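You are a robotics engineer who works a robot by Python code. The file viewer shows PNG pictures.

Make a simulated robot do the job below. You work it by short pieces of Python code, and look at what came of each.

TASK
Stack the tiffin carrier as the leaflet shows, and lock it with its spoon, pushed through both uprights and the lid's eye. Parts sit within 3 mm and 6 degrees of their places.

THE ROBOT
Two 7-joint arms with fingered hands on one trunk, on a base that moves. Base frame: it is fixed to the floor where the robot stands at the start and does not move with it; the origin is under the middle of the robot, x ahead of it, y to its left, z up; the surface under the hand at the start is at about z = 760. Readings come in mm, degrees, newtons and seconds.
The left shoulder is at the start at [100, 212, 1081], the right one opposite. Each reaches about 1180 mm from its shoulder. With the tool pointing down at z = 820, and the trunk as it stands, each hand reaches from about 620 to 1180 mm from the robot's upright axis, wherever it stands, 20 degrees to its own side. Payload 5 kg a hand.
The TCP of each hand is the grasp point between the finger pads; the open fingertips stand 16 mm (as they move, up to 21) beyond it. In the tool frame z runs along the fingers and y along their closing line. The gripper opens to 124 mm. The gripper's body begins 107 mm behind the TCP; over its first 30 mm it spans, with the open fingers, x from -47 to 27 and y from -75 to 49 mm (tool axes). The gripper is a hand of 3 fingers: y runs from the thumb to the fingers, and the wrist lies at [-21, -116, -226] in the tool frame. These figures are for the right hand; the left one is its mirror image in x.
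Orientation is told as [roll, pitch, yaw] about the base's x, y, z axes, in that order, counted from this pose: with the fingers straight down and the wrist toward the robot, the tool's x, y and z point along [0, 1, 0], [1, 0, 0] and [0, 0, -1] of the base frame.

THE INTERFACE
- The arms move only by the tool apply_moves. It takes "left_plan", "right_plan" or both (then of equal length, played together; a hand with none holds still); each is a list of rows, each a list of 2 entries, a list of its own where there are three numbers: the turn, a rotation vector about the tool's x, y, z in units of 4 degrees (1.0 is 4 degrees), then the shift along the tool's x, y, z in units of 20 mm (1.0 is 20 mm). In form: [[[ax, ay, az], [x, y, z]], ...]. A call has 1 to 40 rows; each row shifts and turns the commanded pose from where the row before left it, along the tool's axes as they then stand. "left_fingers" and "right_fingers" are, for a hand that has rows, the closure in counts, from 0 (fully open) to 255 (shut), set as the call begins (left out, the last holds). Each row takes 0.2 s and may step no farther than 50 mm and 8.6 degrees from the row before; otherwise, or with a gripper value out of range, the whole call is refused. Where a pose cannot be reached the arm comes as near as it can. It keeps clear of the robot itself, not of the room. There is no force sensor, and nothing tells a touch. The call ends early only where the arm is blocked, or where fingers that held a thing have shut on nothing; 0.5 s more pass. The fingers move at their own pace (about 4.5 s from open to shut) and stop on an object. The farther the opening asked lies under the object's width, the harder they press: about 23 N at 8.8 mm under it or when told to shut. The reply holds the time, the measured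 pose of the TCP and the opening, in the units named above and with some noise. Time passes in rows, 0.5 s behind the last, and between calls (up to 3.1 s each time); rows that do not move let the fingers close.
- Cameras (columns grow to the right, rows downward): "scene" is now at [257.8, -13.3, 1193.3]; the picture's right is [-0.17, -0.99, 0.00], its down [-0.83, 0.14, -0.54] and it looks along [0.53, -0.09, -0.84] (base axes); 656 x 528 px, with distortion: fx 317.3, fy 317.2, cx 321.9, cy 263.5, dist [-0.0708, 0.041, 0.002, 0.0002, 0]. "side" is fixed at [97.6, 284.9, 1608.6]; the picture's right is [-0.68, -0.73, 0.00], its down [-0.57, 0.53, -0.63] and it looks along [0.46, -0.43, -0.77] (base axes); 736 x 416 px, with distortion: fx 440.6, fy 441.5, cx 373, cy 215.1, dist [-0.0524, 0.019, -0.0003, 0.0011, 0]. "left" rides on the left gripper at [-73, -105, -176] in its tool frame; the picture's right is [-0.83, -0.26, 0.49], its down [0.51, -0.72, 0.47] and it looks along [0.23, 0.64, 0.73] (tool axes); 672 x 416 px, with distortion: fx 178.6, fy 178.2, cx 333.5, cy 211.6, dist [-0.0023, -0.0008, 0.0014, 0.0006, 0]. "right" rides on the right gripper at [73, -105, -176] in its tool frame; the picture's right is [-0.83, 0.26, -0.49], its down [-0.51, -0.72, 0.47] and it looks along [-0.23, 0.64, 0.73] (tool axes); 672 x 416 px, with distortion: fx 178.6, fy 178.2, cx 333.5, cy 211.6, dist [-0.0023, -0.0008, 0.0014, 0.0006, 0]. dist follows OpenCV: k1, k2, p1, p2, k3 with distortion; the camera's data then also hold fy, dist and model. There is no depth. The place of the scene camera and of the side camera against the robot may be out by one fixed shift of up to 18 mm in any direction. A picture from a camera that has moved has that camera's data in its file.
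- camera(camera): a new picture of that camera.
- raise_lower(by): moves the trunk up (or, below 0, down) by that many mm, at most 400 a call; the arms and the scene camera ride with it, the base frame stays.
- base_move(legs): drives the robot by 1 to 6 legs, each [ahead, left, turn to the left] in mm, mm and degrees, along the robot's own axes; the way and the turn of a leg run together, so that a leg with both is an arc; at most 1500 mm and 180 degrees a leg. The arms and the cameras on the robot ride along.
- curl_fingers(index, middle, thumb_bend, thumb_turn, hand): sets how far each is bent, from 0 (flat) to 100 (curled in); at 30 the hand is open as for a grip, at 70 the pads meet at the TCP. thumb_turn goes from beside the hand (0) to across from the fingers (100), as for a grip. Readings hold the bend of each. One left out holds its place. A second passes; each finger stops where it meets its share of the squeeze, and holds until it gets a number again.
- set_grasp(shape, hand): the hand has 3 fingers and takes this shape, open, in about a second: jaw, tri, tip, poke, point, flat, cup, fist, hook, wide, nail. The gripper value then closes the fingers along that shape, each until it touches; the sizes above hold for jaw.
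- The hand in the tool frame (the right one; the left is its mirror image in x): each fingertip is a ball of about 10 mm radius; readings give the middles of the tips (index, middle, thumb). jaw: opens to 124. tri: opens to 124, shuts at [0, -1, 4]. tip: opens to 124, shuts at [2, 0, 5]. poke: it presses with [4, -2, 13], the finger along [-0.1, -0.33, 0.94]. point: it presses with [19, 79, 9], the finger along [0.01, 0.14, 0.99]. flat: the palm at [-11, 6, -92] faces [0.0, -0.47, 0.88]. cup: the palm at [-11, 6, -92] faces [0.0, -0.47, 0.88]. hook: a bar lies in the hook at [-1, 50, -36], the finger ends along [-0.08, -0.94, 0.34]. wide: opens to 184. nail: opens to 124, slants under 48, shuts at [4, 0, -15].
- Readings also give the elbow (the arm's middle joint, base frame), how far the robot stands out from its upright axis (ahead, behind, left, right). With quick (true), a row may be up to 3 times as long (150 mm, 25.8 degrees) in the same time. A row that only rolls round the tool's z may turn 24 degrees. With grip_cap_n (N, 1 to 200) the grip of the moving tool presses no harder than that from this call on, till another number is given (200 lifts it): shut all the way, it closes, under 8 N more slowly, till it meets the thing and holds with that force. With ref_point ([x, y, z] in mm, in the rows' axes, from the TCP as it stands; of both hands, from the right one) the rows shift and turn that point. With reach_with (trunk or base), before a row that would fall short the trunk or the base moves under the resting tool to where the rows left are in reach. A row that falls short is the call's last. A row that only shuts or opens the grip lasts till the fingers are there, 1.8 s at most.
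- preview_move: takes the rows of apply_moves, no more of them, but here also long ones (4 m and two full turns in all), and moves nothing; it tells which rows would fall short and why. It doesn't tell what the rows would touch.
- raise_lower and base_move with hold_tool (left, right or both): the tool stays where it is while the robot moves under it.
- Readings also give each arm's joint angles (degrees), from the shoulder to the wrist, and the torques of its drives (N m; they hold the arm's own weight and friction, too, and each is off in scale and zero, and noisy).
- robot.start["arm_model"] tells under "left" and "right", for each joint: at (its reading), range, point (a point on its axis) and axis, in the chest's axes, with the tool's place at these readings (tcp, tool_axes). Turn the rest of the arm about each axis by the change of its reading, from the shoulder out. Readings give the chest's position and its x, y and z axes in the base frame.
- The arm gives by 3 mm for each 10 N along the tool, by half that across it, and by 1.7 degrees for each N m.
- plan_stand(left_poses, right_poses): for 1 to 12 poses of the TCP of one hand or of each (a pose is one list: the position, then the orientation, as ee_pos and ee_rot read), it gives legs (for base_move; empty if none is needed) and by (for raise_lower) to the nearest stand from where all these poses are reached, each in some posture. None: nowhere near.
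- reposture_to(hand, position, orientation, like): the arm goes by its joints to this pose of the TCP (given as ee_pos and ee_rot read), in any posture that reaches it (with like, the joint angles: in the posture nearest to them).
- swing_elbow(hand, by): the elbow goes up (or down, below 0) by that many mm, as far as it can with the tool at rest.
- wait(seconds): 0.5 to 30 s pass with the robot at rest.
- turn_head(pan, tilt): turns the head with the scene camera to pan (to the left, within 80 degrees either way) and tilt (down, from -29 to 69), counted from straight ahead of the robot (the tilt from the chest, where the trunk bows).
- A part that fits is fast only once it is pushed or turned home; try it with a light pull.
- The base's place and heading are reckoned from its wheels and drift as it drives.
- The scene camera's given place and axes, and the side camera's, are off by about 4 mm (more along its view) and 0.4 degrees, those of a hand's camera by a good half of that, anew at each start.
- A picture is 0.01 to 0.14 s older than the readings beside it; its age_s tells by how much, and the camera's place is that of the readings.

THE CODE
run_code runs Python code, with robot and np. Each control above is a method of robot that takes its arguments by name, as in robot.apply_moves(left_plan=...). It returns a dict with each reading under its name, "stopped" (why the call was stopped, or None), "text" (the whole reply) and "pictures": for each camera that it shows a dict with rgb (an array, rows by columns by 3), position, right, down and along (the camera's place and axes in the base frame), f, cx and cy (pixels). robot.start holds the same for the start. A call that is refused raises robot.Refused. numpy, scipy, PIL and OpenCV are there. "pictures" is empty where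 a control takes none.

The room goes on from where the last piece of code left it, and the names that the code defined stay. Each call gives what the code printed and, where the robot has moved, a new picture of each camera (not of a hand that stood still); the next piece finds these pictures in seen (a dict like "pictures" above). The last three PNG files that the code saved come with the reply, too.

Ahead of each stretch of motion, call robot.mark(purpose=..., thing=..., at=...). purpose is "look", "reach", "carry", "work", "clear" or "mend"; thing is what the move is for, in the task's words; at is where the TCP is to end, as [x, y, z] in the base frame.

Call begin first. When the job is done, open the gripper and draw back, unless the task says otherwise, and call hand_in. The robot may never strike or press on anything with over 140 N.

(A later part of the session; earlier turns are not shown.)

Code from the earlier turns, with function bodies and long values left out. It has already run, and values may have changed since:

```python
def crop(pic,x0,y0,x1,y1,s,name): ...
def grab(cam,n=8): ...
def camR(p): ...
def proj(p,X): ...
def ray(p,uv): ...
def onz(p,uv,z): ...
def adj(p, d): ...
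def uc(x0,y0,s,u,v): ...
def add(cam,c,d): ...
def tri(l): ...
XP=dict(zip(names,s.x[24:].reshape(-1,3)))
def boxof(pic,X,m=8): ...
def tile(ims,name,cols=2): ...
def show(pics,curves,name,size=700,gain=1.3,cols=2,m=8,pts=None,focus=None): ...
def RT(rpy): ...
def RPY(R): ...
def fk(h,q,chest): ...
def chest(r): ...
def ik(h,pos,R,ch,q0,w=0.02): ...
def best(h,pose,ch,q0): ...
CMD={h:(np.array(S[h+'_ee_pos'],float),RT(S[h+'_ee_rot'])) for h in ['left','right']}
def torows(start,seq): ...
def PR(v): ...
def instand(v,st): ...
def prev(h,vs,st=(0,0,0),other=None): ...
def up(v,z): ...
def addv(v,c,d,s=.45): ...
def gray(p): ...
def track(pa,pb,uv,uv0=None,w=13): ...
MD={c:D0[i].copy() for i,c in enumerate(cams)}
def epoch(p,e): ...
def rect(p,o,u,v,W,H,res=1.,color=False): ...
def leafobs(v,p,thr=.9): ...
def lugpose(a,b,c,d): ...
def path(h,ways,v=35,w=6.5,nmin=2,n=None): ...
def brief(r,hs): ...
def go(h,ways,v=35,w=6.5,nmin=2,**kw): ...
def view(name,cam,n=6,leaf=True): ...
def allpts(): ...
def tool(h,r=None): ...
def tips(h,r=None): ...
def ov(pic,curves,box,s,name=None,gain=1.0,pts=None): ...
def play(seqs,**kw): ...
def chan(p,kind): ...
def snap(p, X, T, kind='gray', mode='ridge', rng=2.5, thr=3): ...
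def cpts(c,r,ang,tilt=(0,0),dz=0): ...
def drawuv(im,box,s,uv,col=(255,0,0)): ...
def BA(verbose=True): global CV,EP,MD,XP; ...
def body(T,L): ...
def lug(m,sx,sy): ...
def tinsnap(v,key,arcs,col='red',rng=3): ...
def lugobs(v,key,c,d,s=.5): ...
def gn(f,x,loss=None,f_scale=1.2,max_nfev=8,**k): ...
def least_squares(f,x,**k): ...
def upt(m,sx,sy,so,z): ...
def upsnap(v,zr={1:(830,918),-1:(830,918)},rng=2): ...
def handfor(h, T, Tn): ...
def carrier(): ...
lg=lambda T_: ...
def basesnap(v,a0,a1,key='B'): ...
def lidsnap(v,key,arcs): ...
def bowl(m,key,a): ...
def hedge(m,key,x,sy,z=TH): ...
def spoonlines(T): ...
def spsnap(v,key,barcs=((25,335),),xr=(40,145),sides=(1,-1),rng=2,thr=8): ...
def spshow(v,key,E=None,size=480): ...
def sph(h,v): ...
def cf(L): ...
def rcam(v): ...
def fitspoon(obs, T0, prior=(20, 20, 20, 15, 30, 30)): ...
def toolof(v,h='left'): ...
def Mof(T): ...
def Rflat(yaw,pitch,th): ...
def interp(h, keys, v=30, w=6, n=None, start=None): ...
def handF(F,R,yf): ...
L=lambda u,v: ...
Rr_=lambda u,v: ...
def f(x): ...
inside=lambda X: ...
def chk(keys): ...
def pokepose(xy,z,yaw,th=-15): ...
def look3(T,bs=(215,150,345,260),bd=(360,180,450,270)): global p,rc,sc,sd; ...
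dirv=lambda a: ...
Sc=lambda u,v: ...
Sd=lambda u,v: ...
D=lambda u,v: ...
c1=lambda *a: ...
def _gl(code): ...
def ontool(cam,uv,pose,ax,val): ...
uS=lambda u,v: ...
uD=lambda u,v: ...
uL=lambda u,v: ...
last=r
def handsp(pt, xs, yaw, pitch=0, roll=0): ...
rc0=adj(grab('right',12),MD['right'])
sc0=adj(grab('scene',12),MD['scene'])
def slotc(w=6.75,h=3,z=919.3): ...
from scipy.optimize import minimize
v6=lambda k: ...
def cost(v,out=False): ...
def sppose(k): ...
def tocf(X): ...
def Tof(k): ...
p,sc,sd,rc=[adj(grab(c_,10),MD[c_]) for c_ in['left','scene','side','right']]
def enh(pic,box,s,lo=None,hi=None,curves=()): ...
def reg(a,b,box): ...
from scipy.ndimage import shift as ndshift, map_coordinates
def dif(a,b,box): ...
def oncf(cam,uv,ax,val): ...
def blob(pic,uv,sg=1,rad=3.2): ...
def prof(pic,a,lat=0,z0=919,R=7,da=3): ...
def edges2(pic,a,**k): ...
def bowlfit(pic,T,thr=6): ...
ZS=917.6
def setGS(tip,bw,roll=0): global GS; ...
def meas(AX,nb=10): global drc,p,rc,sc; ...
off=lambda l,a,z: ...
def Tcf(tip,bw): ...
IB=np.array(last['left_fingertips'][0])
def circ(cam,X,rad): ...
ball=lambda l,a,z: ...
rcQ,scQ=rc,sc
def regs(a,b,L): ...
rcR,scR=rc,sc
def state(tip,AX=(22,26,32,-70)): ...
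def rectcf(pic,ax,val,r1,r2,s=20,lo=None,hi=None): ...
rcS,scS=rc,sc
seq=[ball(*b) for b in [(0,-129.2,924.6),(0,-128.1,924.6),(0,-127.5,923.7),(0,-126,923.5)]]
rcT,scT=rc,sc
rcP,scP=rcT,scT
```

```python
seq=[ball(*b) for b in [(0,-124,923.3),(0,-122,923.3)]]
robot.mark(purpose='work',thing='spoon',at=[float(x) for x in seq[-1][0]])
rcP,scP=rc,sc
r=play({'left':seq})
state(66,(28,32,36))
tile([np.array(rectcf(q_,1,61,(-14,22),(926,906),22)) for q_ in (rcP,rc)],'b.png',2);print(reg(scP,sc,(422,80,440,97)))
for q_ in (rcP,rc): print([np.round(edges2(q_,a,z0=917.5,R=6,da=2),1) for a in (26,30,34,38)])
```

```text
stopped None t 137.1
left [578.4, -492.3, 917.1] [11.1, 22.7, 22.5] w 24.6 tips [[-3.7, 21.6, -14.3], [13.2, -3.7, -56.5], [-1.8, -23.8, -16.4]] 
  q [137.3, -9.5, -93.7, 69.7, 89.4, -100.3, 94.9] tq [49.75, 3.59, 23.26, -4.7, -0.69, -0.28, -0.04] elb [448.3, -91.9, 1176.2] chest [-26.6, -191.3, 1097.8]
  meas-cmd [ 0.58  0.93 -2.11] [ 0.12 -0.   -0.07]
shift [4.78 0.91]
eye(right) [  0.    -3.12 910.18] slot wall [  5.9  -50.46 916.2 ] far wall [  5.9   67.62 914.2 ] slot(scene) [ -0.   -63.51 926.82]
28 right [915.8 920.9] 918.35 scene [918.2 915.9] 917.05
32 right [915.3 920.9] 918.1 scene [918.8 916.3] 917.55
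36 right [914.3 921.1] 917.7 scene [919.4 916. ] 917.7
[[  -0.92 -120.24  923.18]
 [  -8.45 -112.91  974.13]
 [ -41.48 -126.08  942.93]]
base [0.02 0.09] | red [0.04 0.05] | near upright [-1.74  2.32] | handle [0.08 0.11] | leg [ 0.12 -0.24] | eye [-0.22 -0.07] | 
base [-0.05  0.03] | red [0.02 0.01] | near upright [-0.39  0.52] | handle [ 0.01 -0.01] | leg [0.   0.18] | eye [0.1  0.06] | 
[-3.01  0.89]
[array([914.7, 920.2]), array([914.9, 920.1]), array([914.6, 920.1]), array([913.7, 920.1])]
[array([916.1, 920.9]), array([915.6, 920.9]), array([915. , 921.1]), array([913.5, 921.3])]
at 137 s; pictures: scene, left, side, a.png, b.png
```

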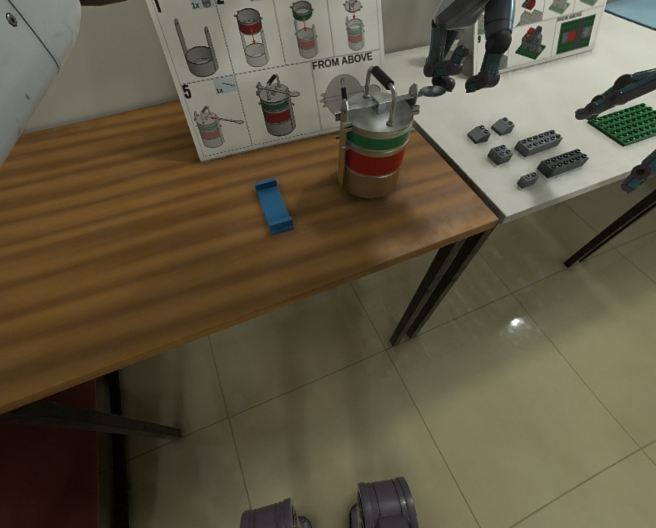

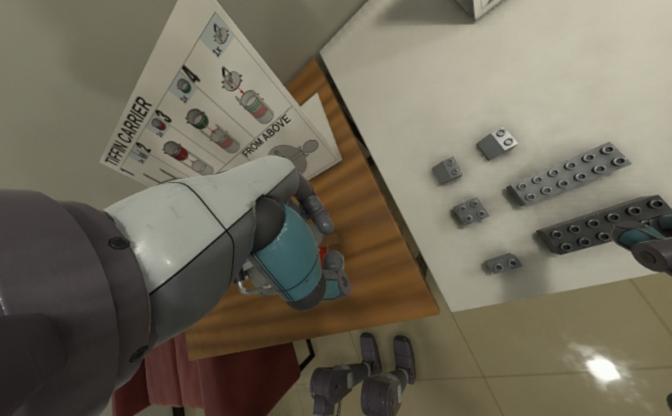

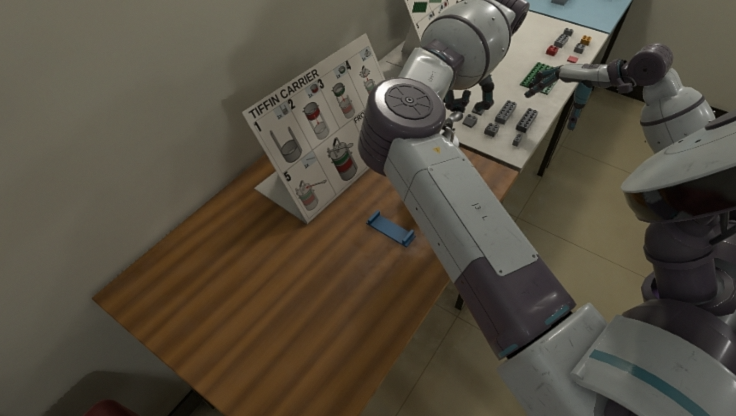

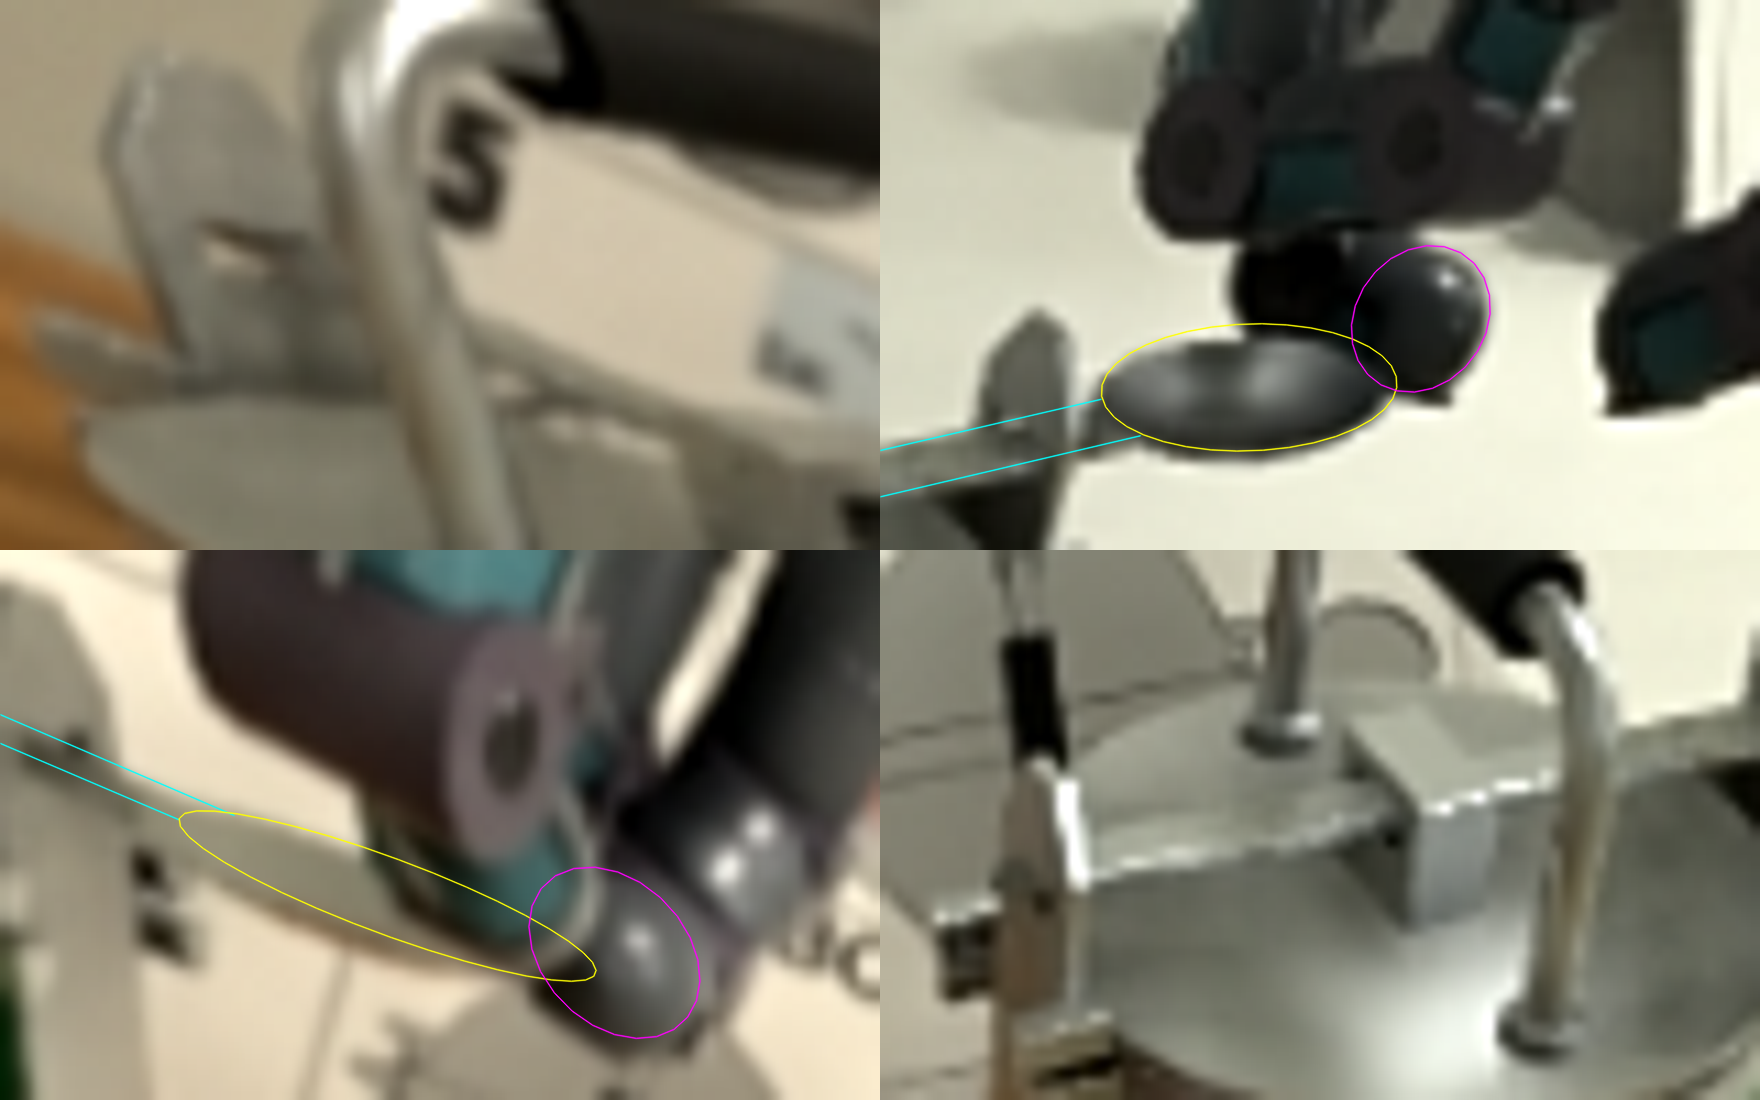

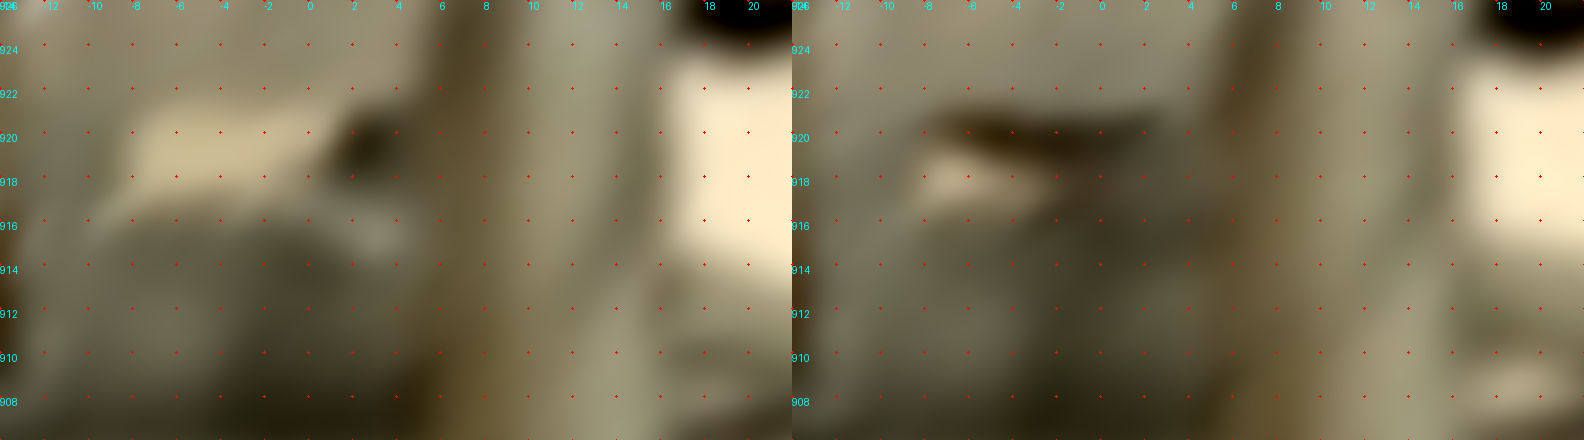

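```python
from scipy.ndimage import gaussian_filter, gaussian_gradient_magnitude as ggm
def regE(a,b,box,t0=(0,0)):
    x0,y0,x1,y1=box;E=lambda q:np.sqrt(sum(ggm(np.log(q['rgb'][...,k]+15),.8)**2 for k in range(3)))**.6
    A,B=E(a),E(b);yy,xx=np.mgrid[y0:y1,x0:x1];a_=A[y0:y1,x0:x1].ravel()
    f=lambda t:-np.corrcoef(a_,map_coordinates(B,[yy+t[1],xx+t[0]],order=3).ravel())[0,1]
    s_=minimize(f,t0,method='Nelder-Mead',options=dict(initial_simplex=np.array(t0)+np.array([[0,0],[1,0],[0,1.]]),xatol=.02,fatol=1e-5));return s_.x,-s_.fun
def dax(a,b,box,X,bg,g=4.5):
    J=(proj(a,c1(X[0],X[1]+1,X[2]))-proj(a,c1(*X)))[0];t,c=regE(a,b,box,J*g);t=t-bg;return np.round([t@J/(J@J),(J[0]*t[1]-J[1]*t[0])/(J@J),c],2)
def shifts():
    bg=regE(rc0,rc,(180,5,285,70))[0];print('right bg',bg)
    for nm,bx,X,g in [('base',(95,140,185,177),(-45,-25,775),4.5),('red',(72,85,165,140),(-50,-15,840),4.5),('green',(56,68,160,110),(-50,-15,885),4.5),('near up',(168,100,186,165),(0,-60,820),4.5),('far up',(50,9,66,28),(0,58,928),4.5),('bar',(85,2,138,28),(0,0,956),7),('leg',(74,12,100,45),(-33,0,935),7)]: print(nm,dax(rc0,rc,bx,X,bg,g),end=' | ')
    bg=regE(sc0,sc,(200,40,320,160))[0];print('\nscene bg',bg)
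    for nm,bx,X,g in [('base',(338,175,405,200),(-45,20,775),4.5),('red',(347,148,412,175),(-45,20,840),4.5),('green',(350,132,416,152),(-45,20,885),4.5),('near up',(409,79,423,89),(0,-58,930),4.5),('far up',(338,140,350,185),(0,58,820),4.5),('bar',(368,62,405,90),(0,0,956),7)]: print(nm,dax(sc0,sc,bx,X,bg,g),end=' | ')
    print()
shifts()
tile([np.array(rectcf(q_,2,916.8,(-22,22),(-45,-125),9)) for q_ in (sc,rc)],'a.png',2)
```

```text
right bg [-0.09 -0.08]
base [ 4.94 -0.27  0.9 ] | red [ 5.18 -0.1   0.89] | green [ 4.77 -0.2   0.88] | near up [ 5.77 -0.32  0.95] | far up [ 6.25 -0.36  0.58] | bar [ 6.49 -0.04  0.71] | leg [5.   0.26 0.54] | 
scene bg [0.   0.26]
base [ 5.06 -0.05  0.91] | red [ 4.79 -0.16  0.97] | green [ 4.7  -0.22  0.95] | near up [ 3.54 -0.08  0.92] | far up [4.97 0.6  0.91] | bar [ 6.58 -1.16  0.9 ] |
at 137 s; pictures: a.png
```

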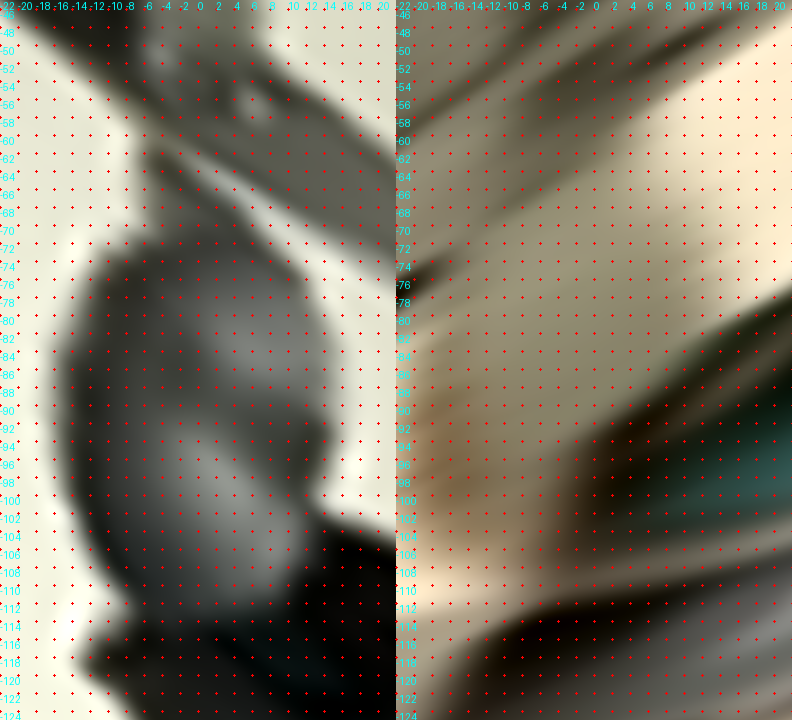

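```python
seq=[ball(*b) for b in [(.3,-120,923.7),(.6,-118,924),(.8,-116,924)]]
robot.mark(purpose='work',thing='spoon',at=[float(x) for x in seq[-1][0]])
r=play({'left':seq})
p,sc,sd,rc=[adj(grab(c_,10),MD[c_]) for c_ in['left','scene','side','right']]
shifts()
tile([np.array(rectcf(sc,2,917.3,(-22,22),(-40,-115),9)),np.array(rectcf(sc,2,919,(-22,22),(95,20),9)),np.array(rectcf(rc,0,0,(95,45),(940,900),12))],'a.png',3)
tile([enh(rc,(25,0,105,50),11),enh(sc,(325,60,455,135),7)],'b.png',2)
```

```text
stopped None t 138.2
left [577.5, -485.7, 918.7] [11.1, 22.7, 22.6] w 24.6 tips [[-3.7, 21.6, -14.3], [13.2, -3.7, -56.5], [-1.8, -23.8, -16.4]] 
  q [138.2, -8.7, -94.5, 70.7, 90.5, -99.7, 95.1] tq [48.61, 4.04, 21.4, -6.04, -0.68, -0.46, 0.05] elb [446.9, -87.9, 1178.2] chest [-25.8, -190.3, 1096.1]
  meas-cmd [ 0.18  1.5  -1.21] [ 0.12 -0.    0.03]
right bg [-0.42 -0.37]
base [ 4.52 -0.55  0.92] | red [ 5.06 -0.23  0.88] | green [ 4.74 -0.29  0.87] | near up [ 5.29 -0.55  0.95] | far up [4.39 0.04 0.68] | bar [ 6.   -0.11  0.69] | leg [4.06 0.44 0.56] | 
scene bg [-0.07 -0.18]
base [ 4.92 -0.39  0.91] | red [ 4.51 -0.39  0.97] | green [ 4.42 -0.35  0.95] | near up [ 2.56 -0.04  0.9 ] | far up [4.78 0.13 0.93] | bar [ 5.97 -1.02  0.9 ] |
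at 138 s; pictures: scene, left, side, a.png, b.png
```

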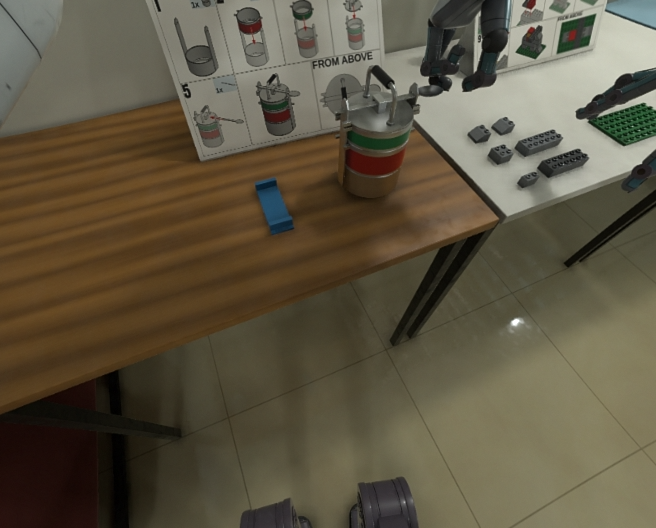

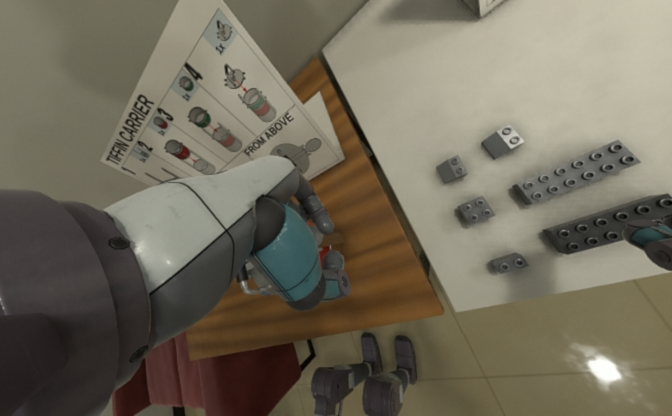

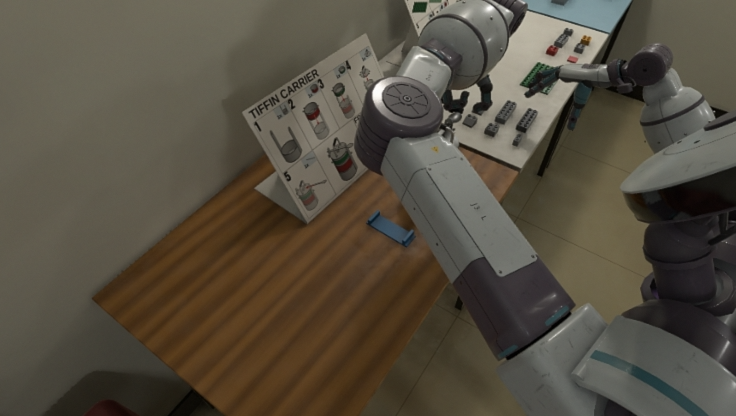

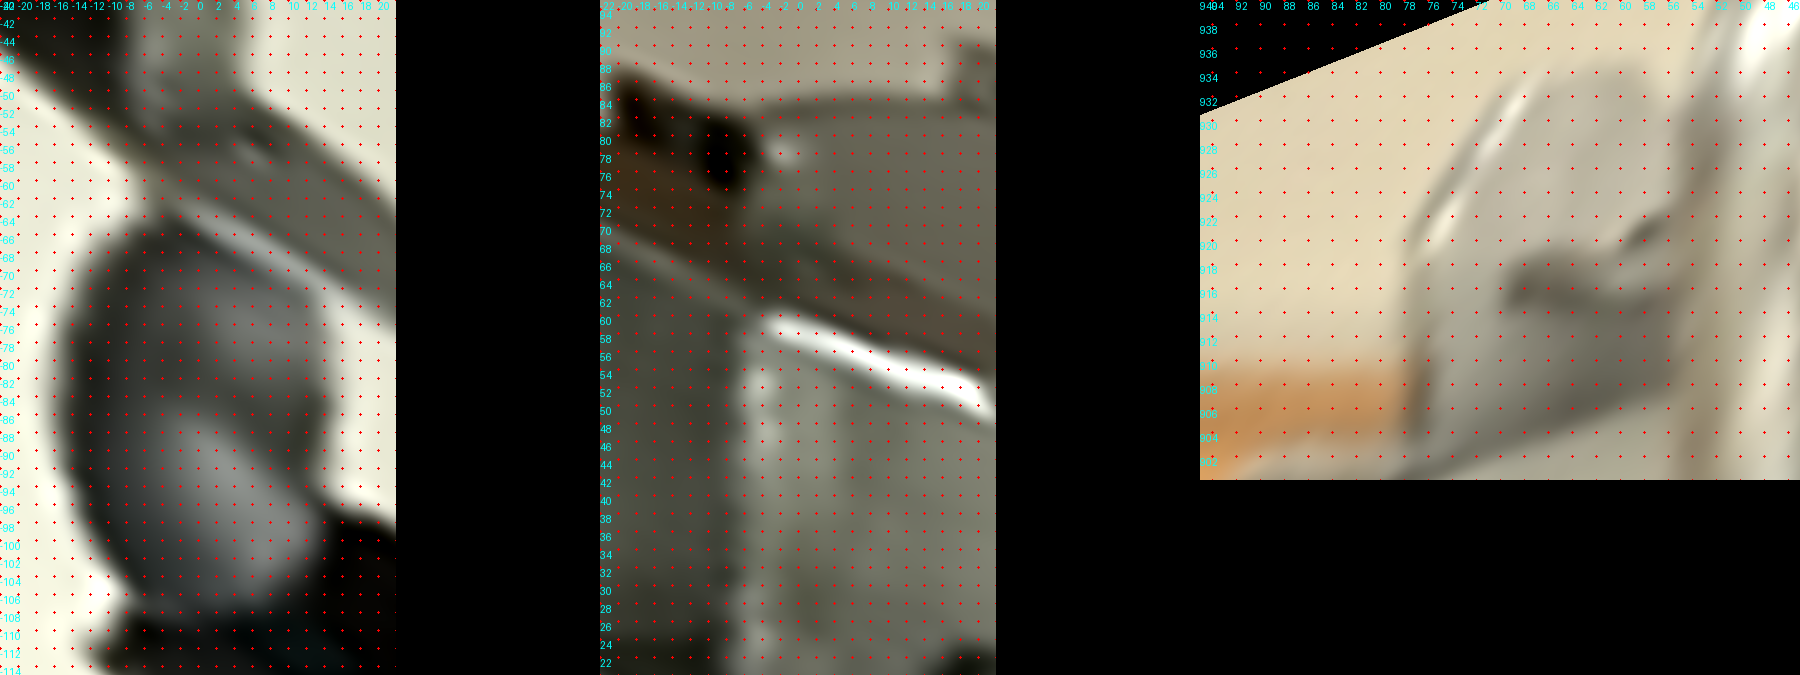

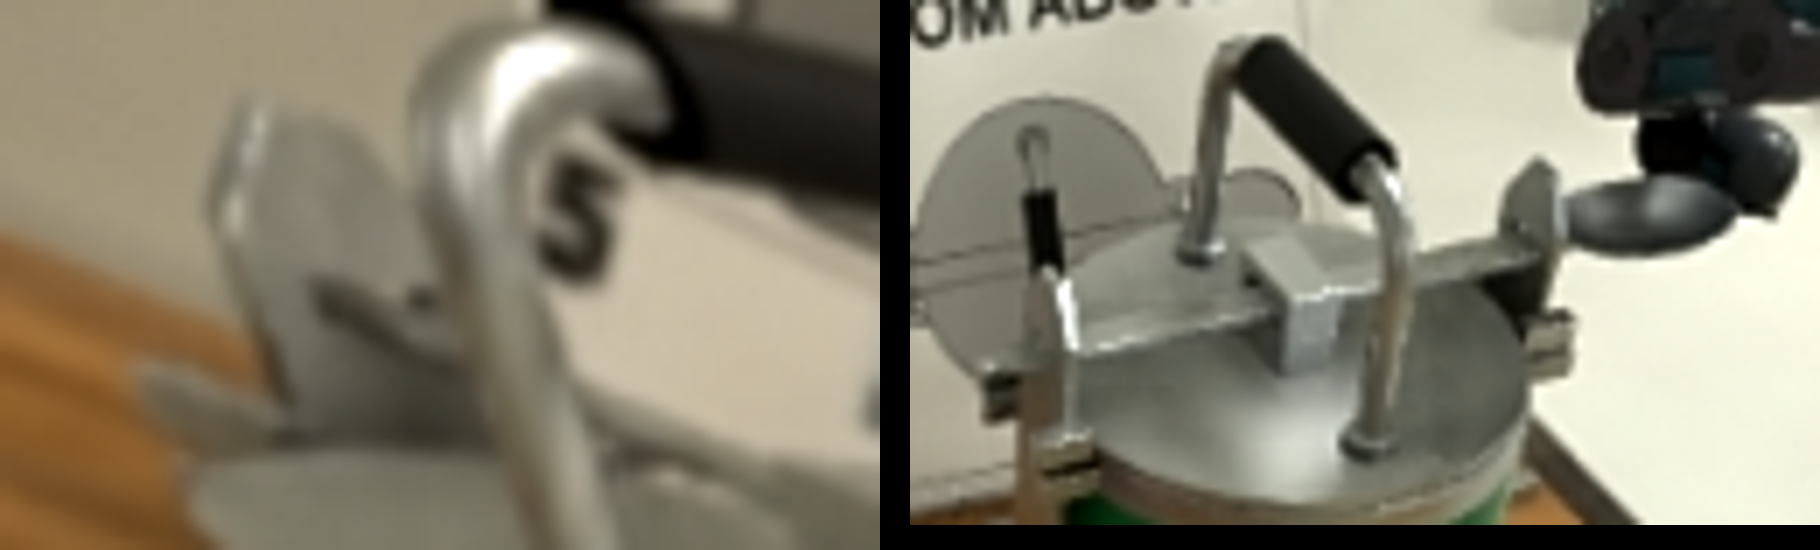

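```python
LP=np.array([v for k,v in XP.items() if k.startswith('_')]);Lc=LP.mean(0);Ln=np.linalg.svd(LP-Lc)[2][2];Lu=np.cross(Ln,[0,0,1]);Lu/=np.linalg.norm(Lu);Lu*=-np.sign(Lu[1]);Lv=np.cross(Ln,Lu);Lv*=-np.sign(Lv[2])
def onleaf(cam,uv):
    d=np.ravel(ray(cam,uv));return cam['position']+d*((Lc-cam['position'])@Ln)/(d@Ln)
C0=onleaf(rc0,(215,111.5));ss=12
A_,B_=np.meshgrid(np.arange(-55,75,1/ss),np.arange(-40,40,1/ss));uv=proj(rc0,C0+np.outer(A_.ravel(),Lu)+np.outer(B_.ravel(),Lv))
im=map_coordinates(rc0['rgb'].mean(2),[uv[:,1],uv[:,0]],order=3).reshape(A_.shape);lo,hi=np.percentile(im,[3,99.5]);im=np.clip((im-lo)/(hi-lo)*255,0,255).astype(np.uint8)
from PIL import Image
Image.fromarray(im).save('a.png')
T32=Tcf((0,74.4,ZS+.8),(-.8,-84.5,ZS-1.6))
tile([enh(sc,(408,74,452,104),20,curves=spoonlines(T32)),enh(rc,(158,62,218,102),15,curves=spoonlines(T32))],'b.png',2)
```

```text
at 138 s; pictures: a.png, b.png
```

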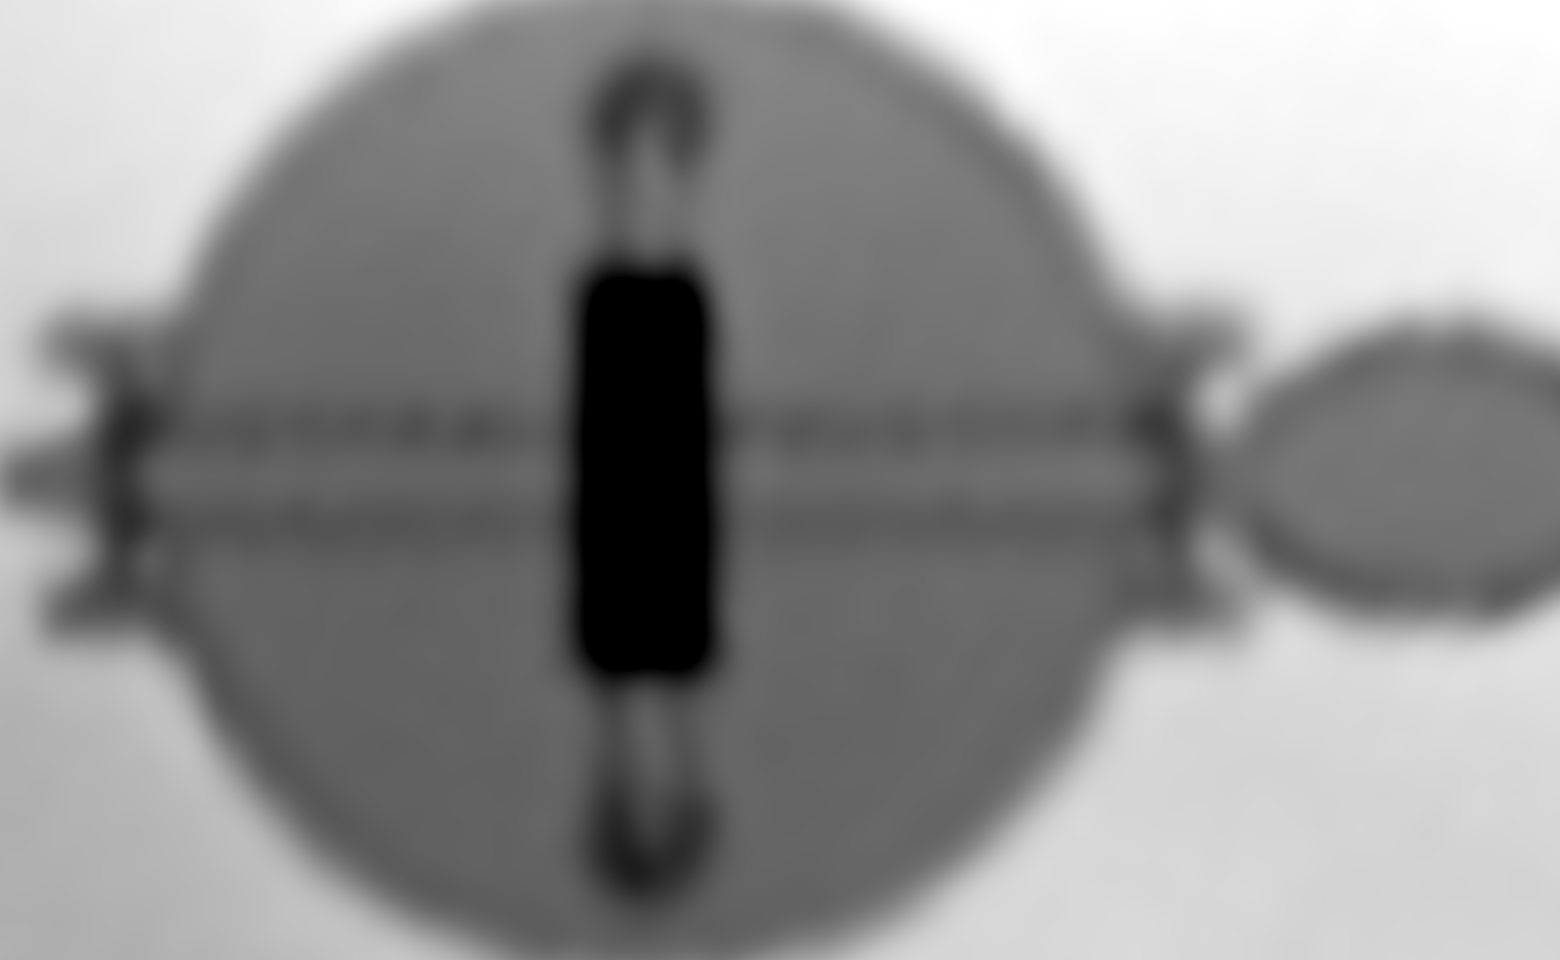

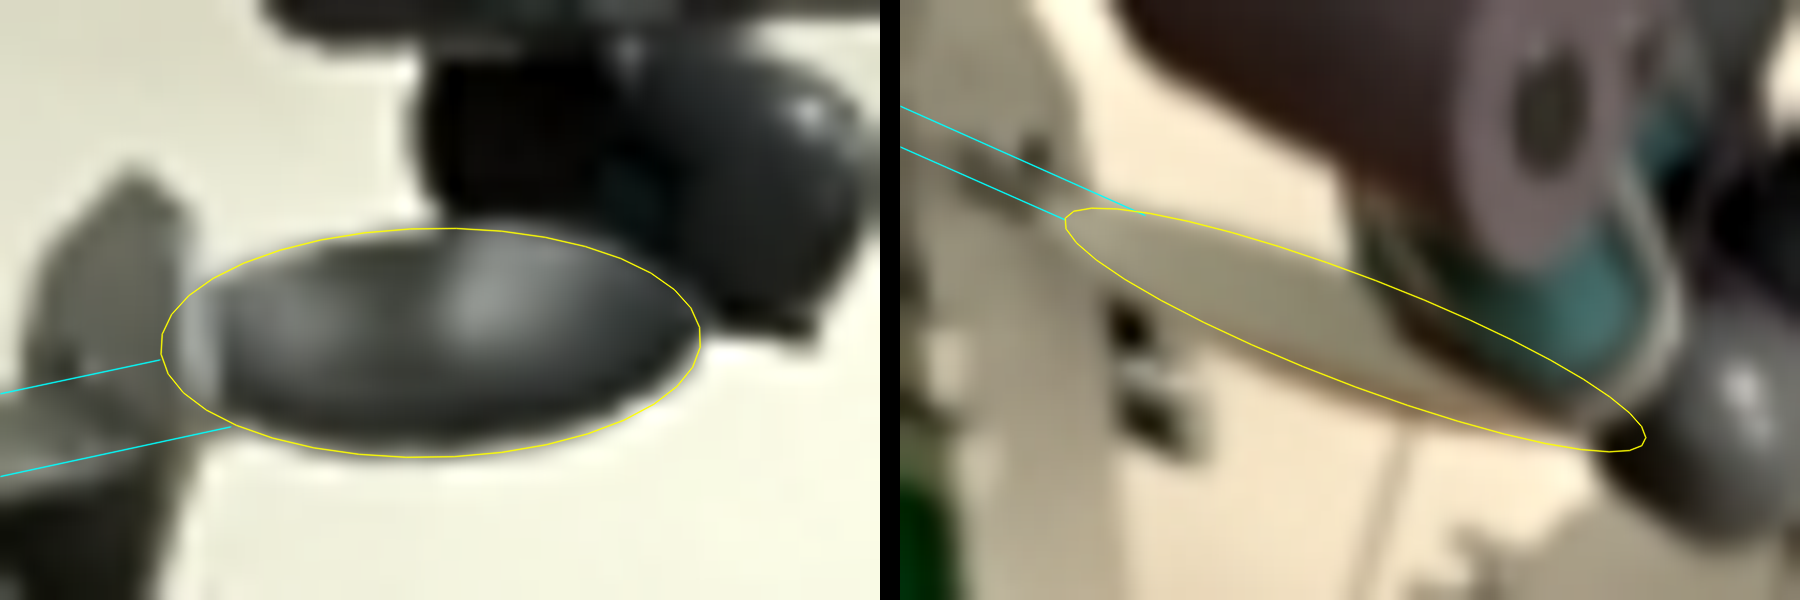

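```python
tile([np.array(rectcf(q_,0,-9.5,(80,-70),(938,898),11)) for q_ in (rc0,rc,sc0,sc)],'a.png',1)
```

```text
at 138 s; pictures: a.png
```

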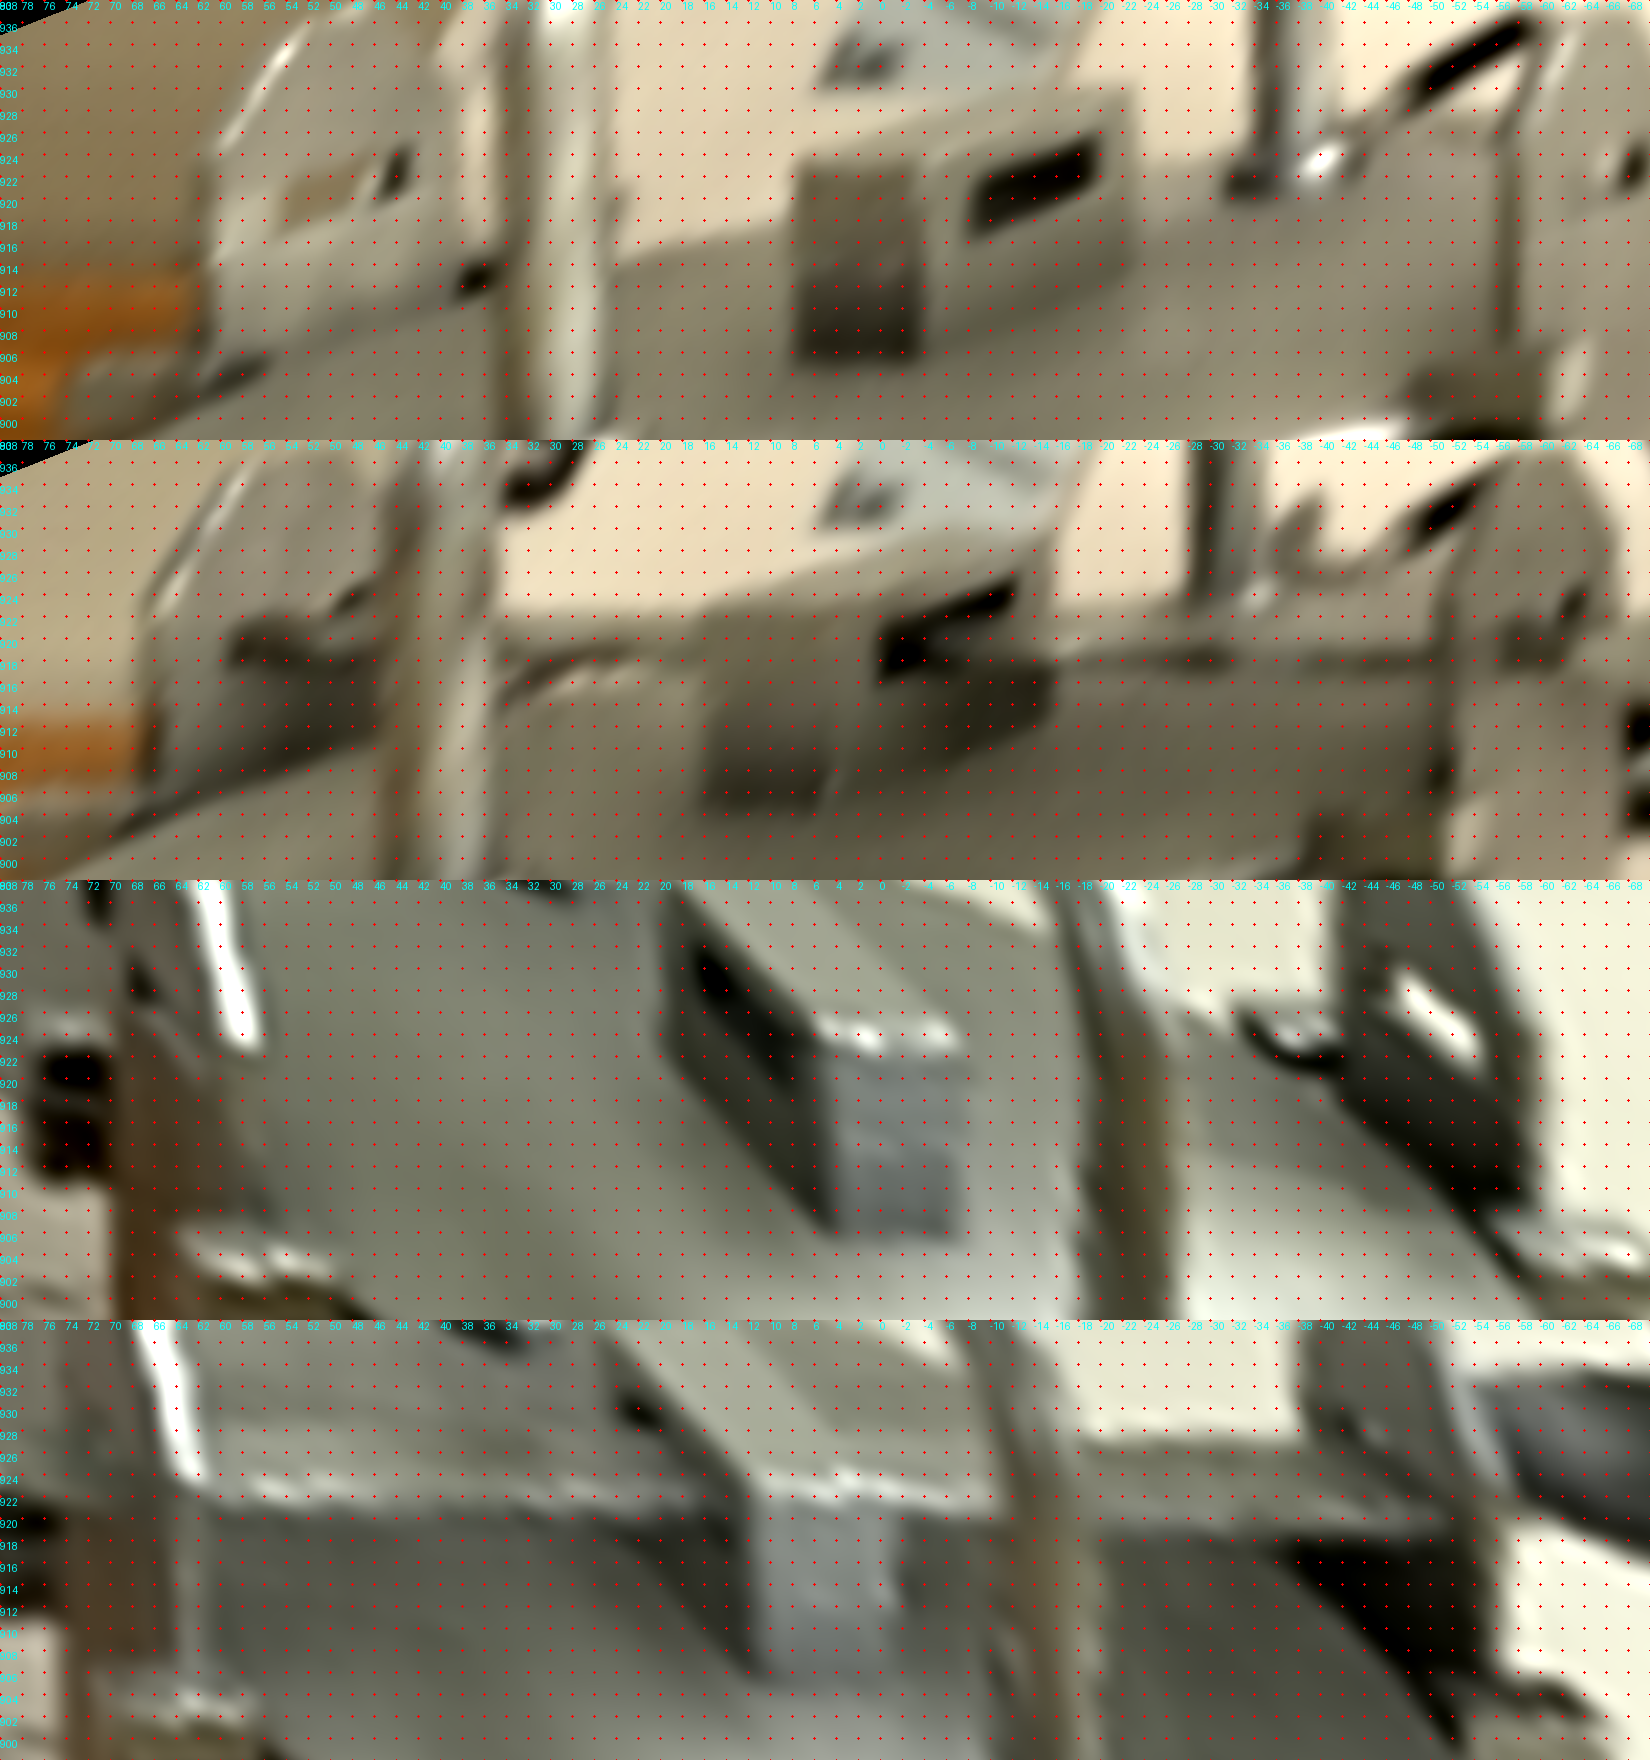

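```python
robot.mark(purpose='work',thing='spoon',at=[float(x) for x in ball(.8,-113.7,924)[0]])
r=play({'left':[ball(.8,-113.7,924)]})
sc,rc=[adj(grab(c_,10),MD[c_]) for c_ in['scene','right']];shifts()
T32=Tcf((0,76.7,ZS+.8),(-.8,-82.2,ZS-1.6))
tile([enh(sc,(408,74,452,104),20,curves=spoonlines(T32)),enh(rc,(158,62,218,102),15,curves=spoonlines(T32))],'b.png',2)
```

```text
stopped None t 138.8
left [576.6, -483.8, 919.9] [11.1, 22.7, 22.5] w 24.6 tips [[-3.7, 21.6, -14.3], [13.2, -3.7, -56.5], [-1.8, -23.8, -16.4]] 
  q [138.2, -8.4, -94.4, 71.3, 90.4, -99.7, 95.3] tq [47.68, 5.59, 21.75, -5.72, -0.79, -0.4, -0.03] elb [451.3, -86.5, 1180.6] chest [-25.9, -190.1, 1096.2]
  meas-cmd [-0.23  1.15 -0.01] [ 0.12 -0.   -0.07]
right bg [-0.09 -0.2 ]
base [ 4.96 -0.48  0.91] | red [ 5.24 -0.27  0.89] | green [ 4.81 -0.32  0.88] | near up [ 5.74 -0.52  0.95] | far up [4.46 0.07 0.6 ] | bar [ 6.42 -0.13  0.7 ] | leg [4.95 0.14 0.55] | 
scene bg [-0.1  -0.31]
base [ 4.9  -0.46  0.91] | red [ 4.48 -0.36  0.97] | green [ 4.28 -0.32  0.94] | near up [ 2.49 -0.05  0.88] | far up [4.75 0.17 0.93] | bar [ 5.89 -0.84  0.9 ] |
at 139 s; pictures: scene, side, b.png
```

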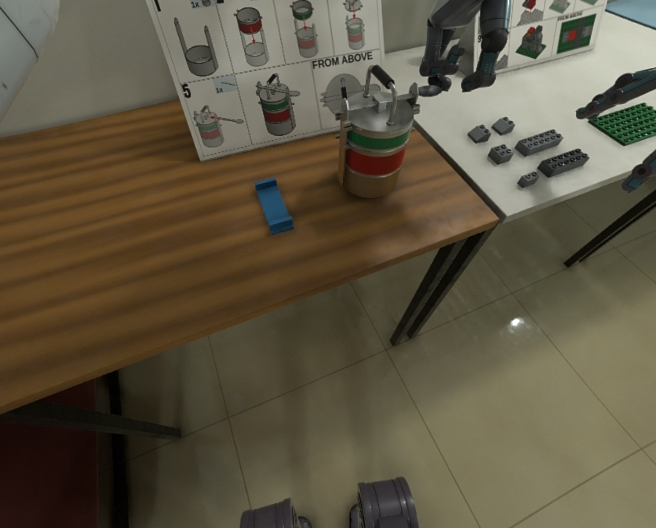

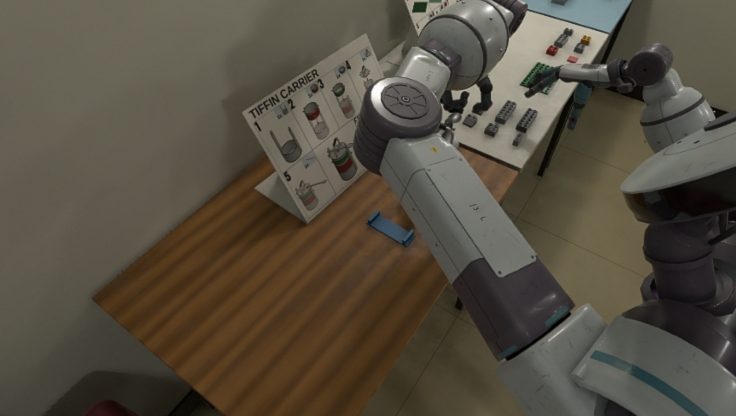

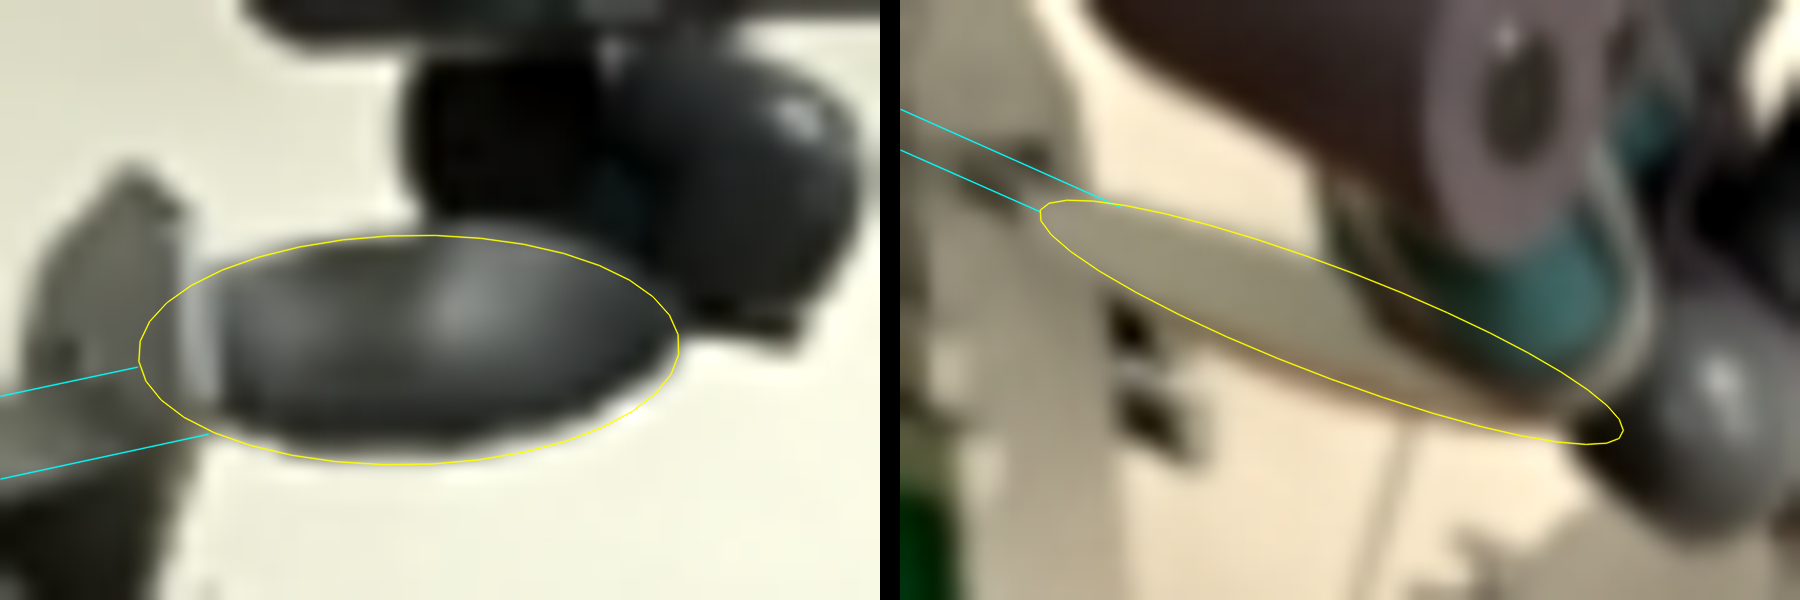

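```python
keys=[ball(*b) for b in [(.8,-117,932),(0,-100,966),(-3,-35,990),(-4,15,989),(-4,29,972),(-4,27,956)]]
seq=interp('left',keys,n=13)
robot.mark(purpose='mend',thing='lid',at=[float(x) for x in seq[-1][0]])
print(np.array([tocf(k[0]+k[1]@IB)[0] for k in seq]).round(0).tolist())
r=play({'left':seq})
p,sc,sd,rc=[adj(grab(c_,10),MD[c_]) for c_ in['left','scene','side','right']]
Pa_,Ra_=CMD['left'];print(tocf(Pa_+np.array(last['left_fingertips'])@Ra_.T));Xb=Pa_+Ra_@last['left_fingertips'][0]
T32=Tcf((0,76.7,ZS-1),(0,-82.2,ZS-1))
th_=np.radians(np.arange(0,361,15));bar=[cf(np.c_[np.full(25,l),7+7*np.cos(th_),954.5+7*np.sin(th_)]) for l in (-23,23)]
tile([enh(sc,(325,35,455,135),7,curves=spoonlines(T32)+[circ(sc,Xb,9.5)]+bar),enh(rc,(30,0,230,110),5,curves=spoonlines(T32)+bar),enh(p,(260,150,440,300),5,curves=spoonlines(T32)+bar)],'a.png',2)
```

```text
[[1.0, -117.0, 933.0], [1.0, -114.0, 945.0], [0.0, -106.0, 960.0], [-0.0, -95.0, 970.0], [-1.0, -79.0, 979.0], [-2.0, -59.0, 986.0], [-3.0, -39.0, 990.0], [-3.0, -19.0, 990.0], [-4.0, 0.0, 990.0], [-4.0, 16.0, 989.0], [-4.0, 27.0, 978.0], [-4.0, 29.0, 966.0], [-4.0, 27.0, 956.0]]
stopped None t 141.8
left [541.3, -348.8, 951.5] [11.1, 22.7, 22.6] w 24.6 tips [[-3.7, 21.6, -14.3], [13.2, -3.7, -56.5], [-1.8, -23.8, -16.4]] 
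  q [143.5, 8.9, -95.6, 93.7, 95.2, -98.9, 100.1] tq [47.61, 3.51, 22.61, -6.88, -0.69, -0.36, 0.07] elb [447.2, 62.3, 1219.4] chest [-25.9, -190.2, 1096.6]
  meas-cmd [-0.82 -0.28 -0.41] [ 0.12 -0.    0.03]
[[  -4.92   28.76  955.88]
 [ -12.45   36.09 1006.83]
 [ -45.48   22.92  975.63]]
at 142 s; pictures: scene, left, side, a.png
```

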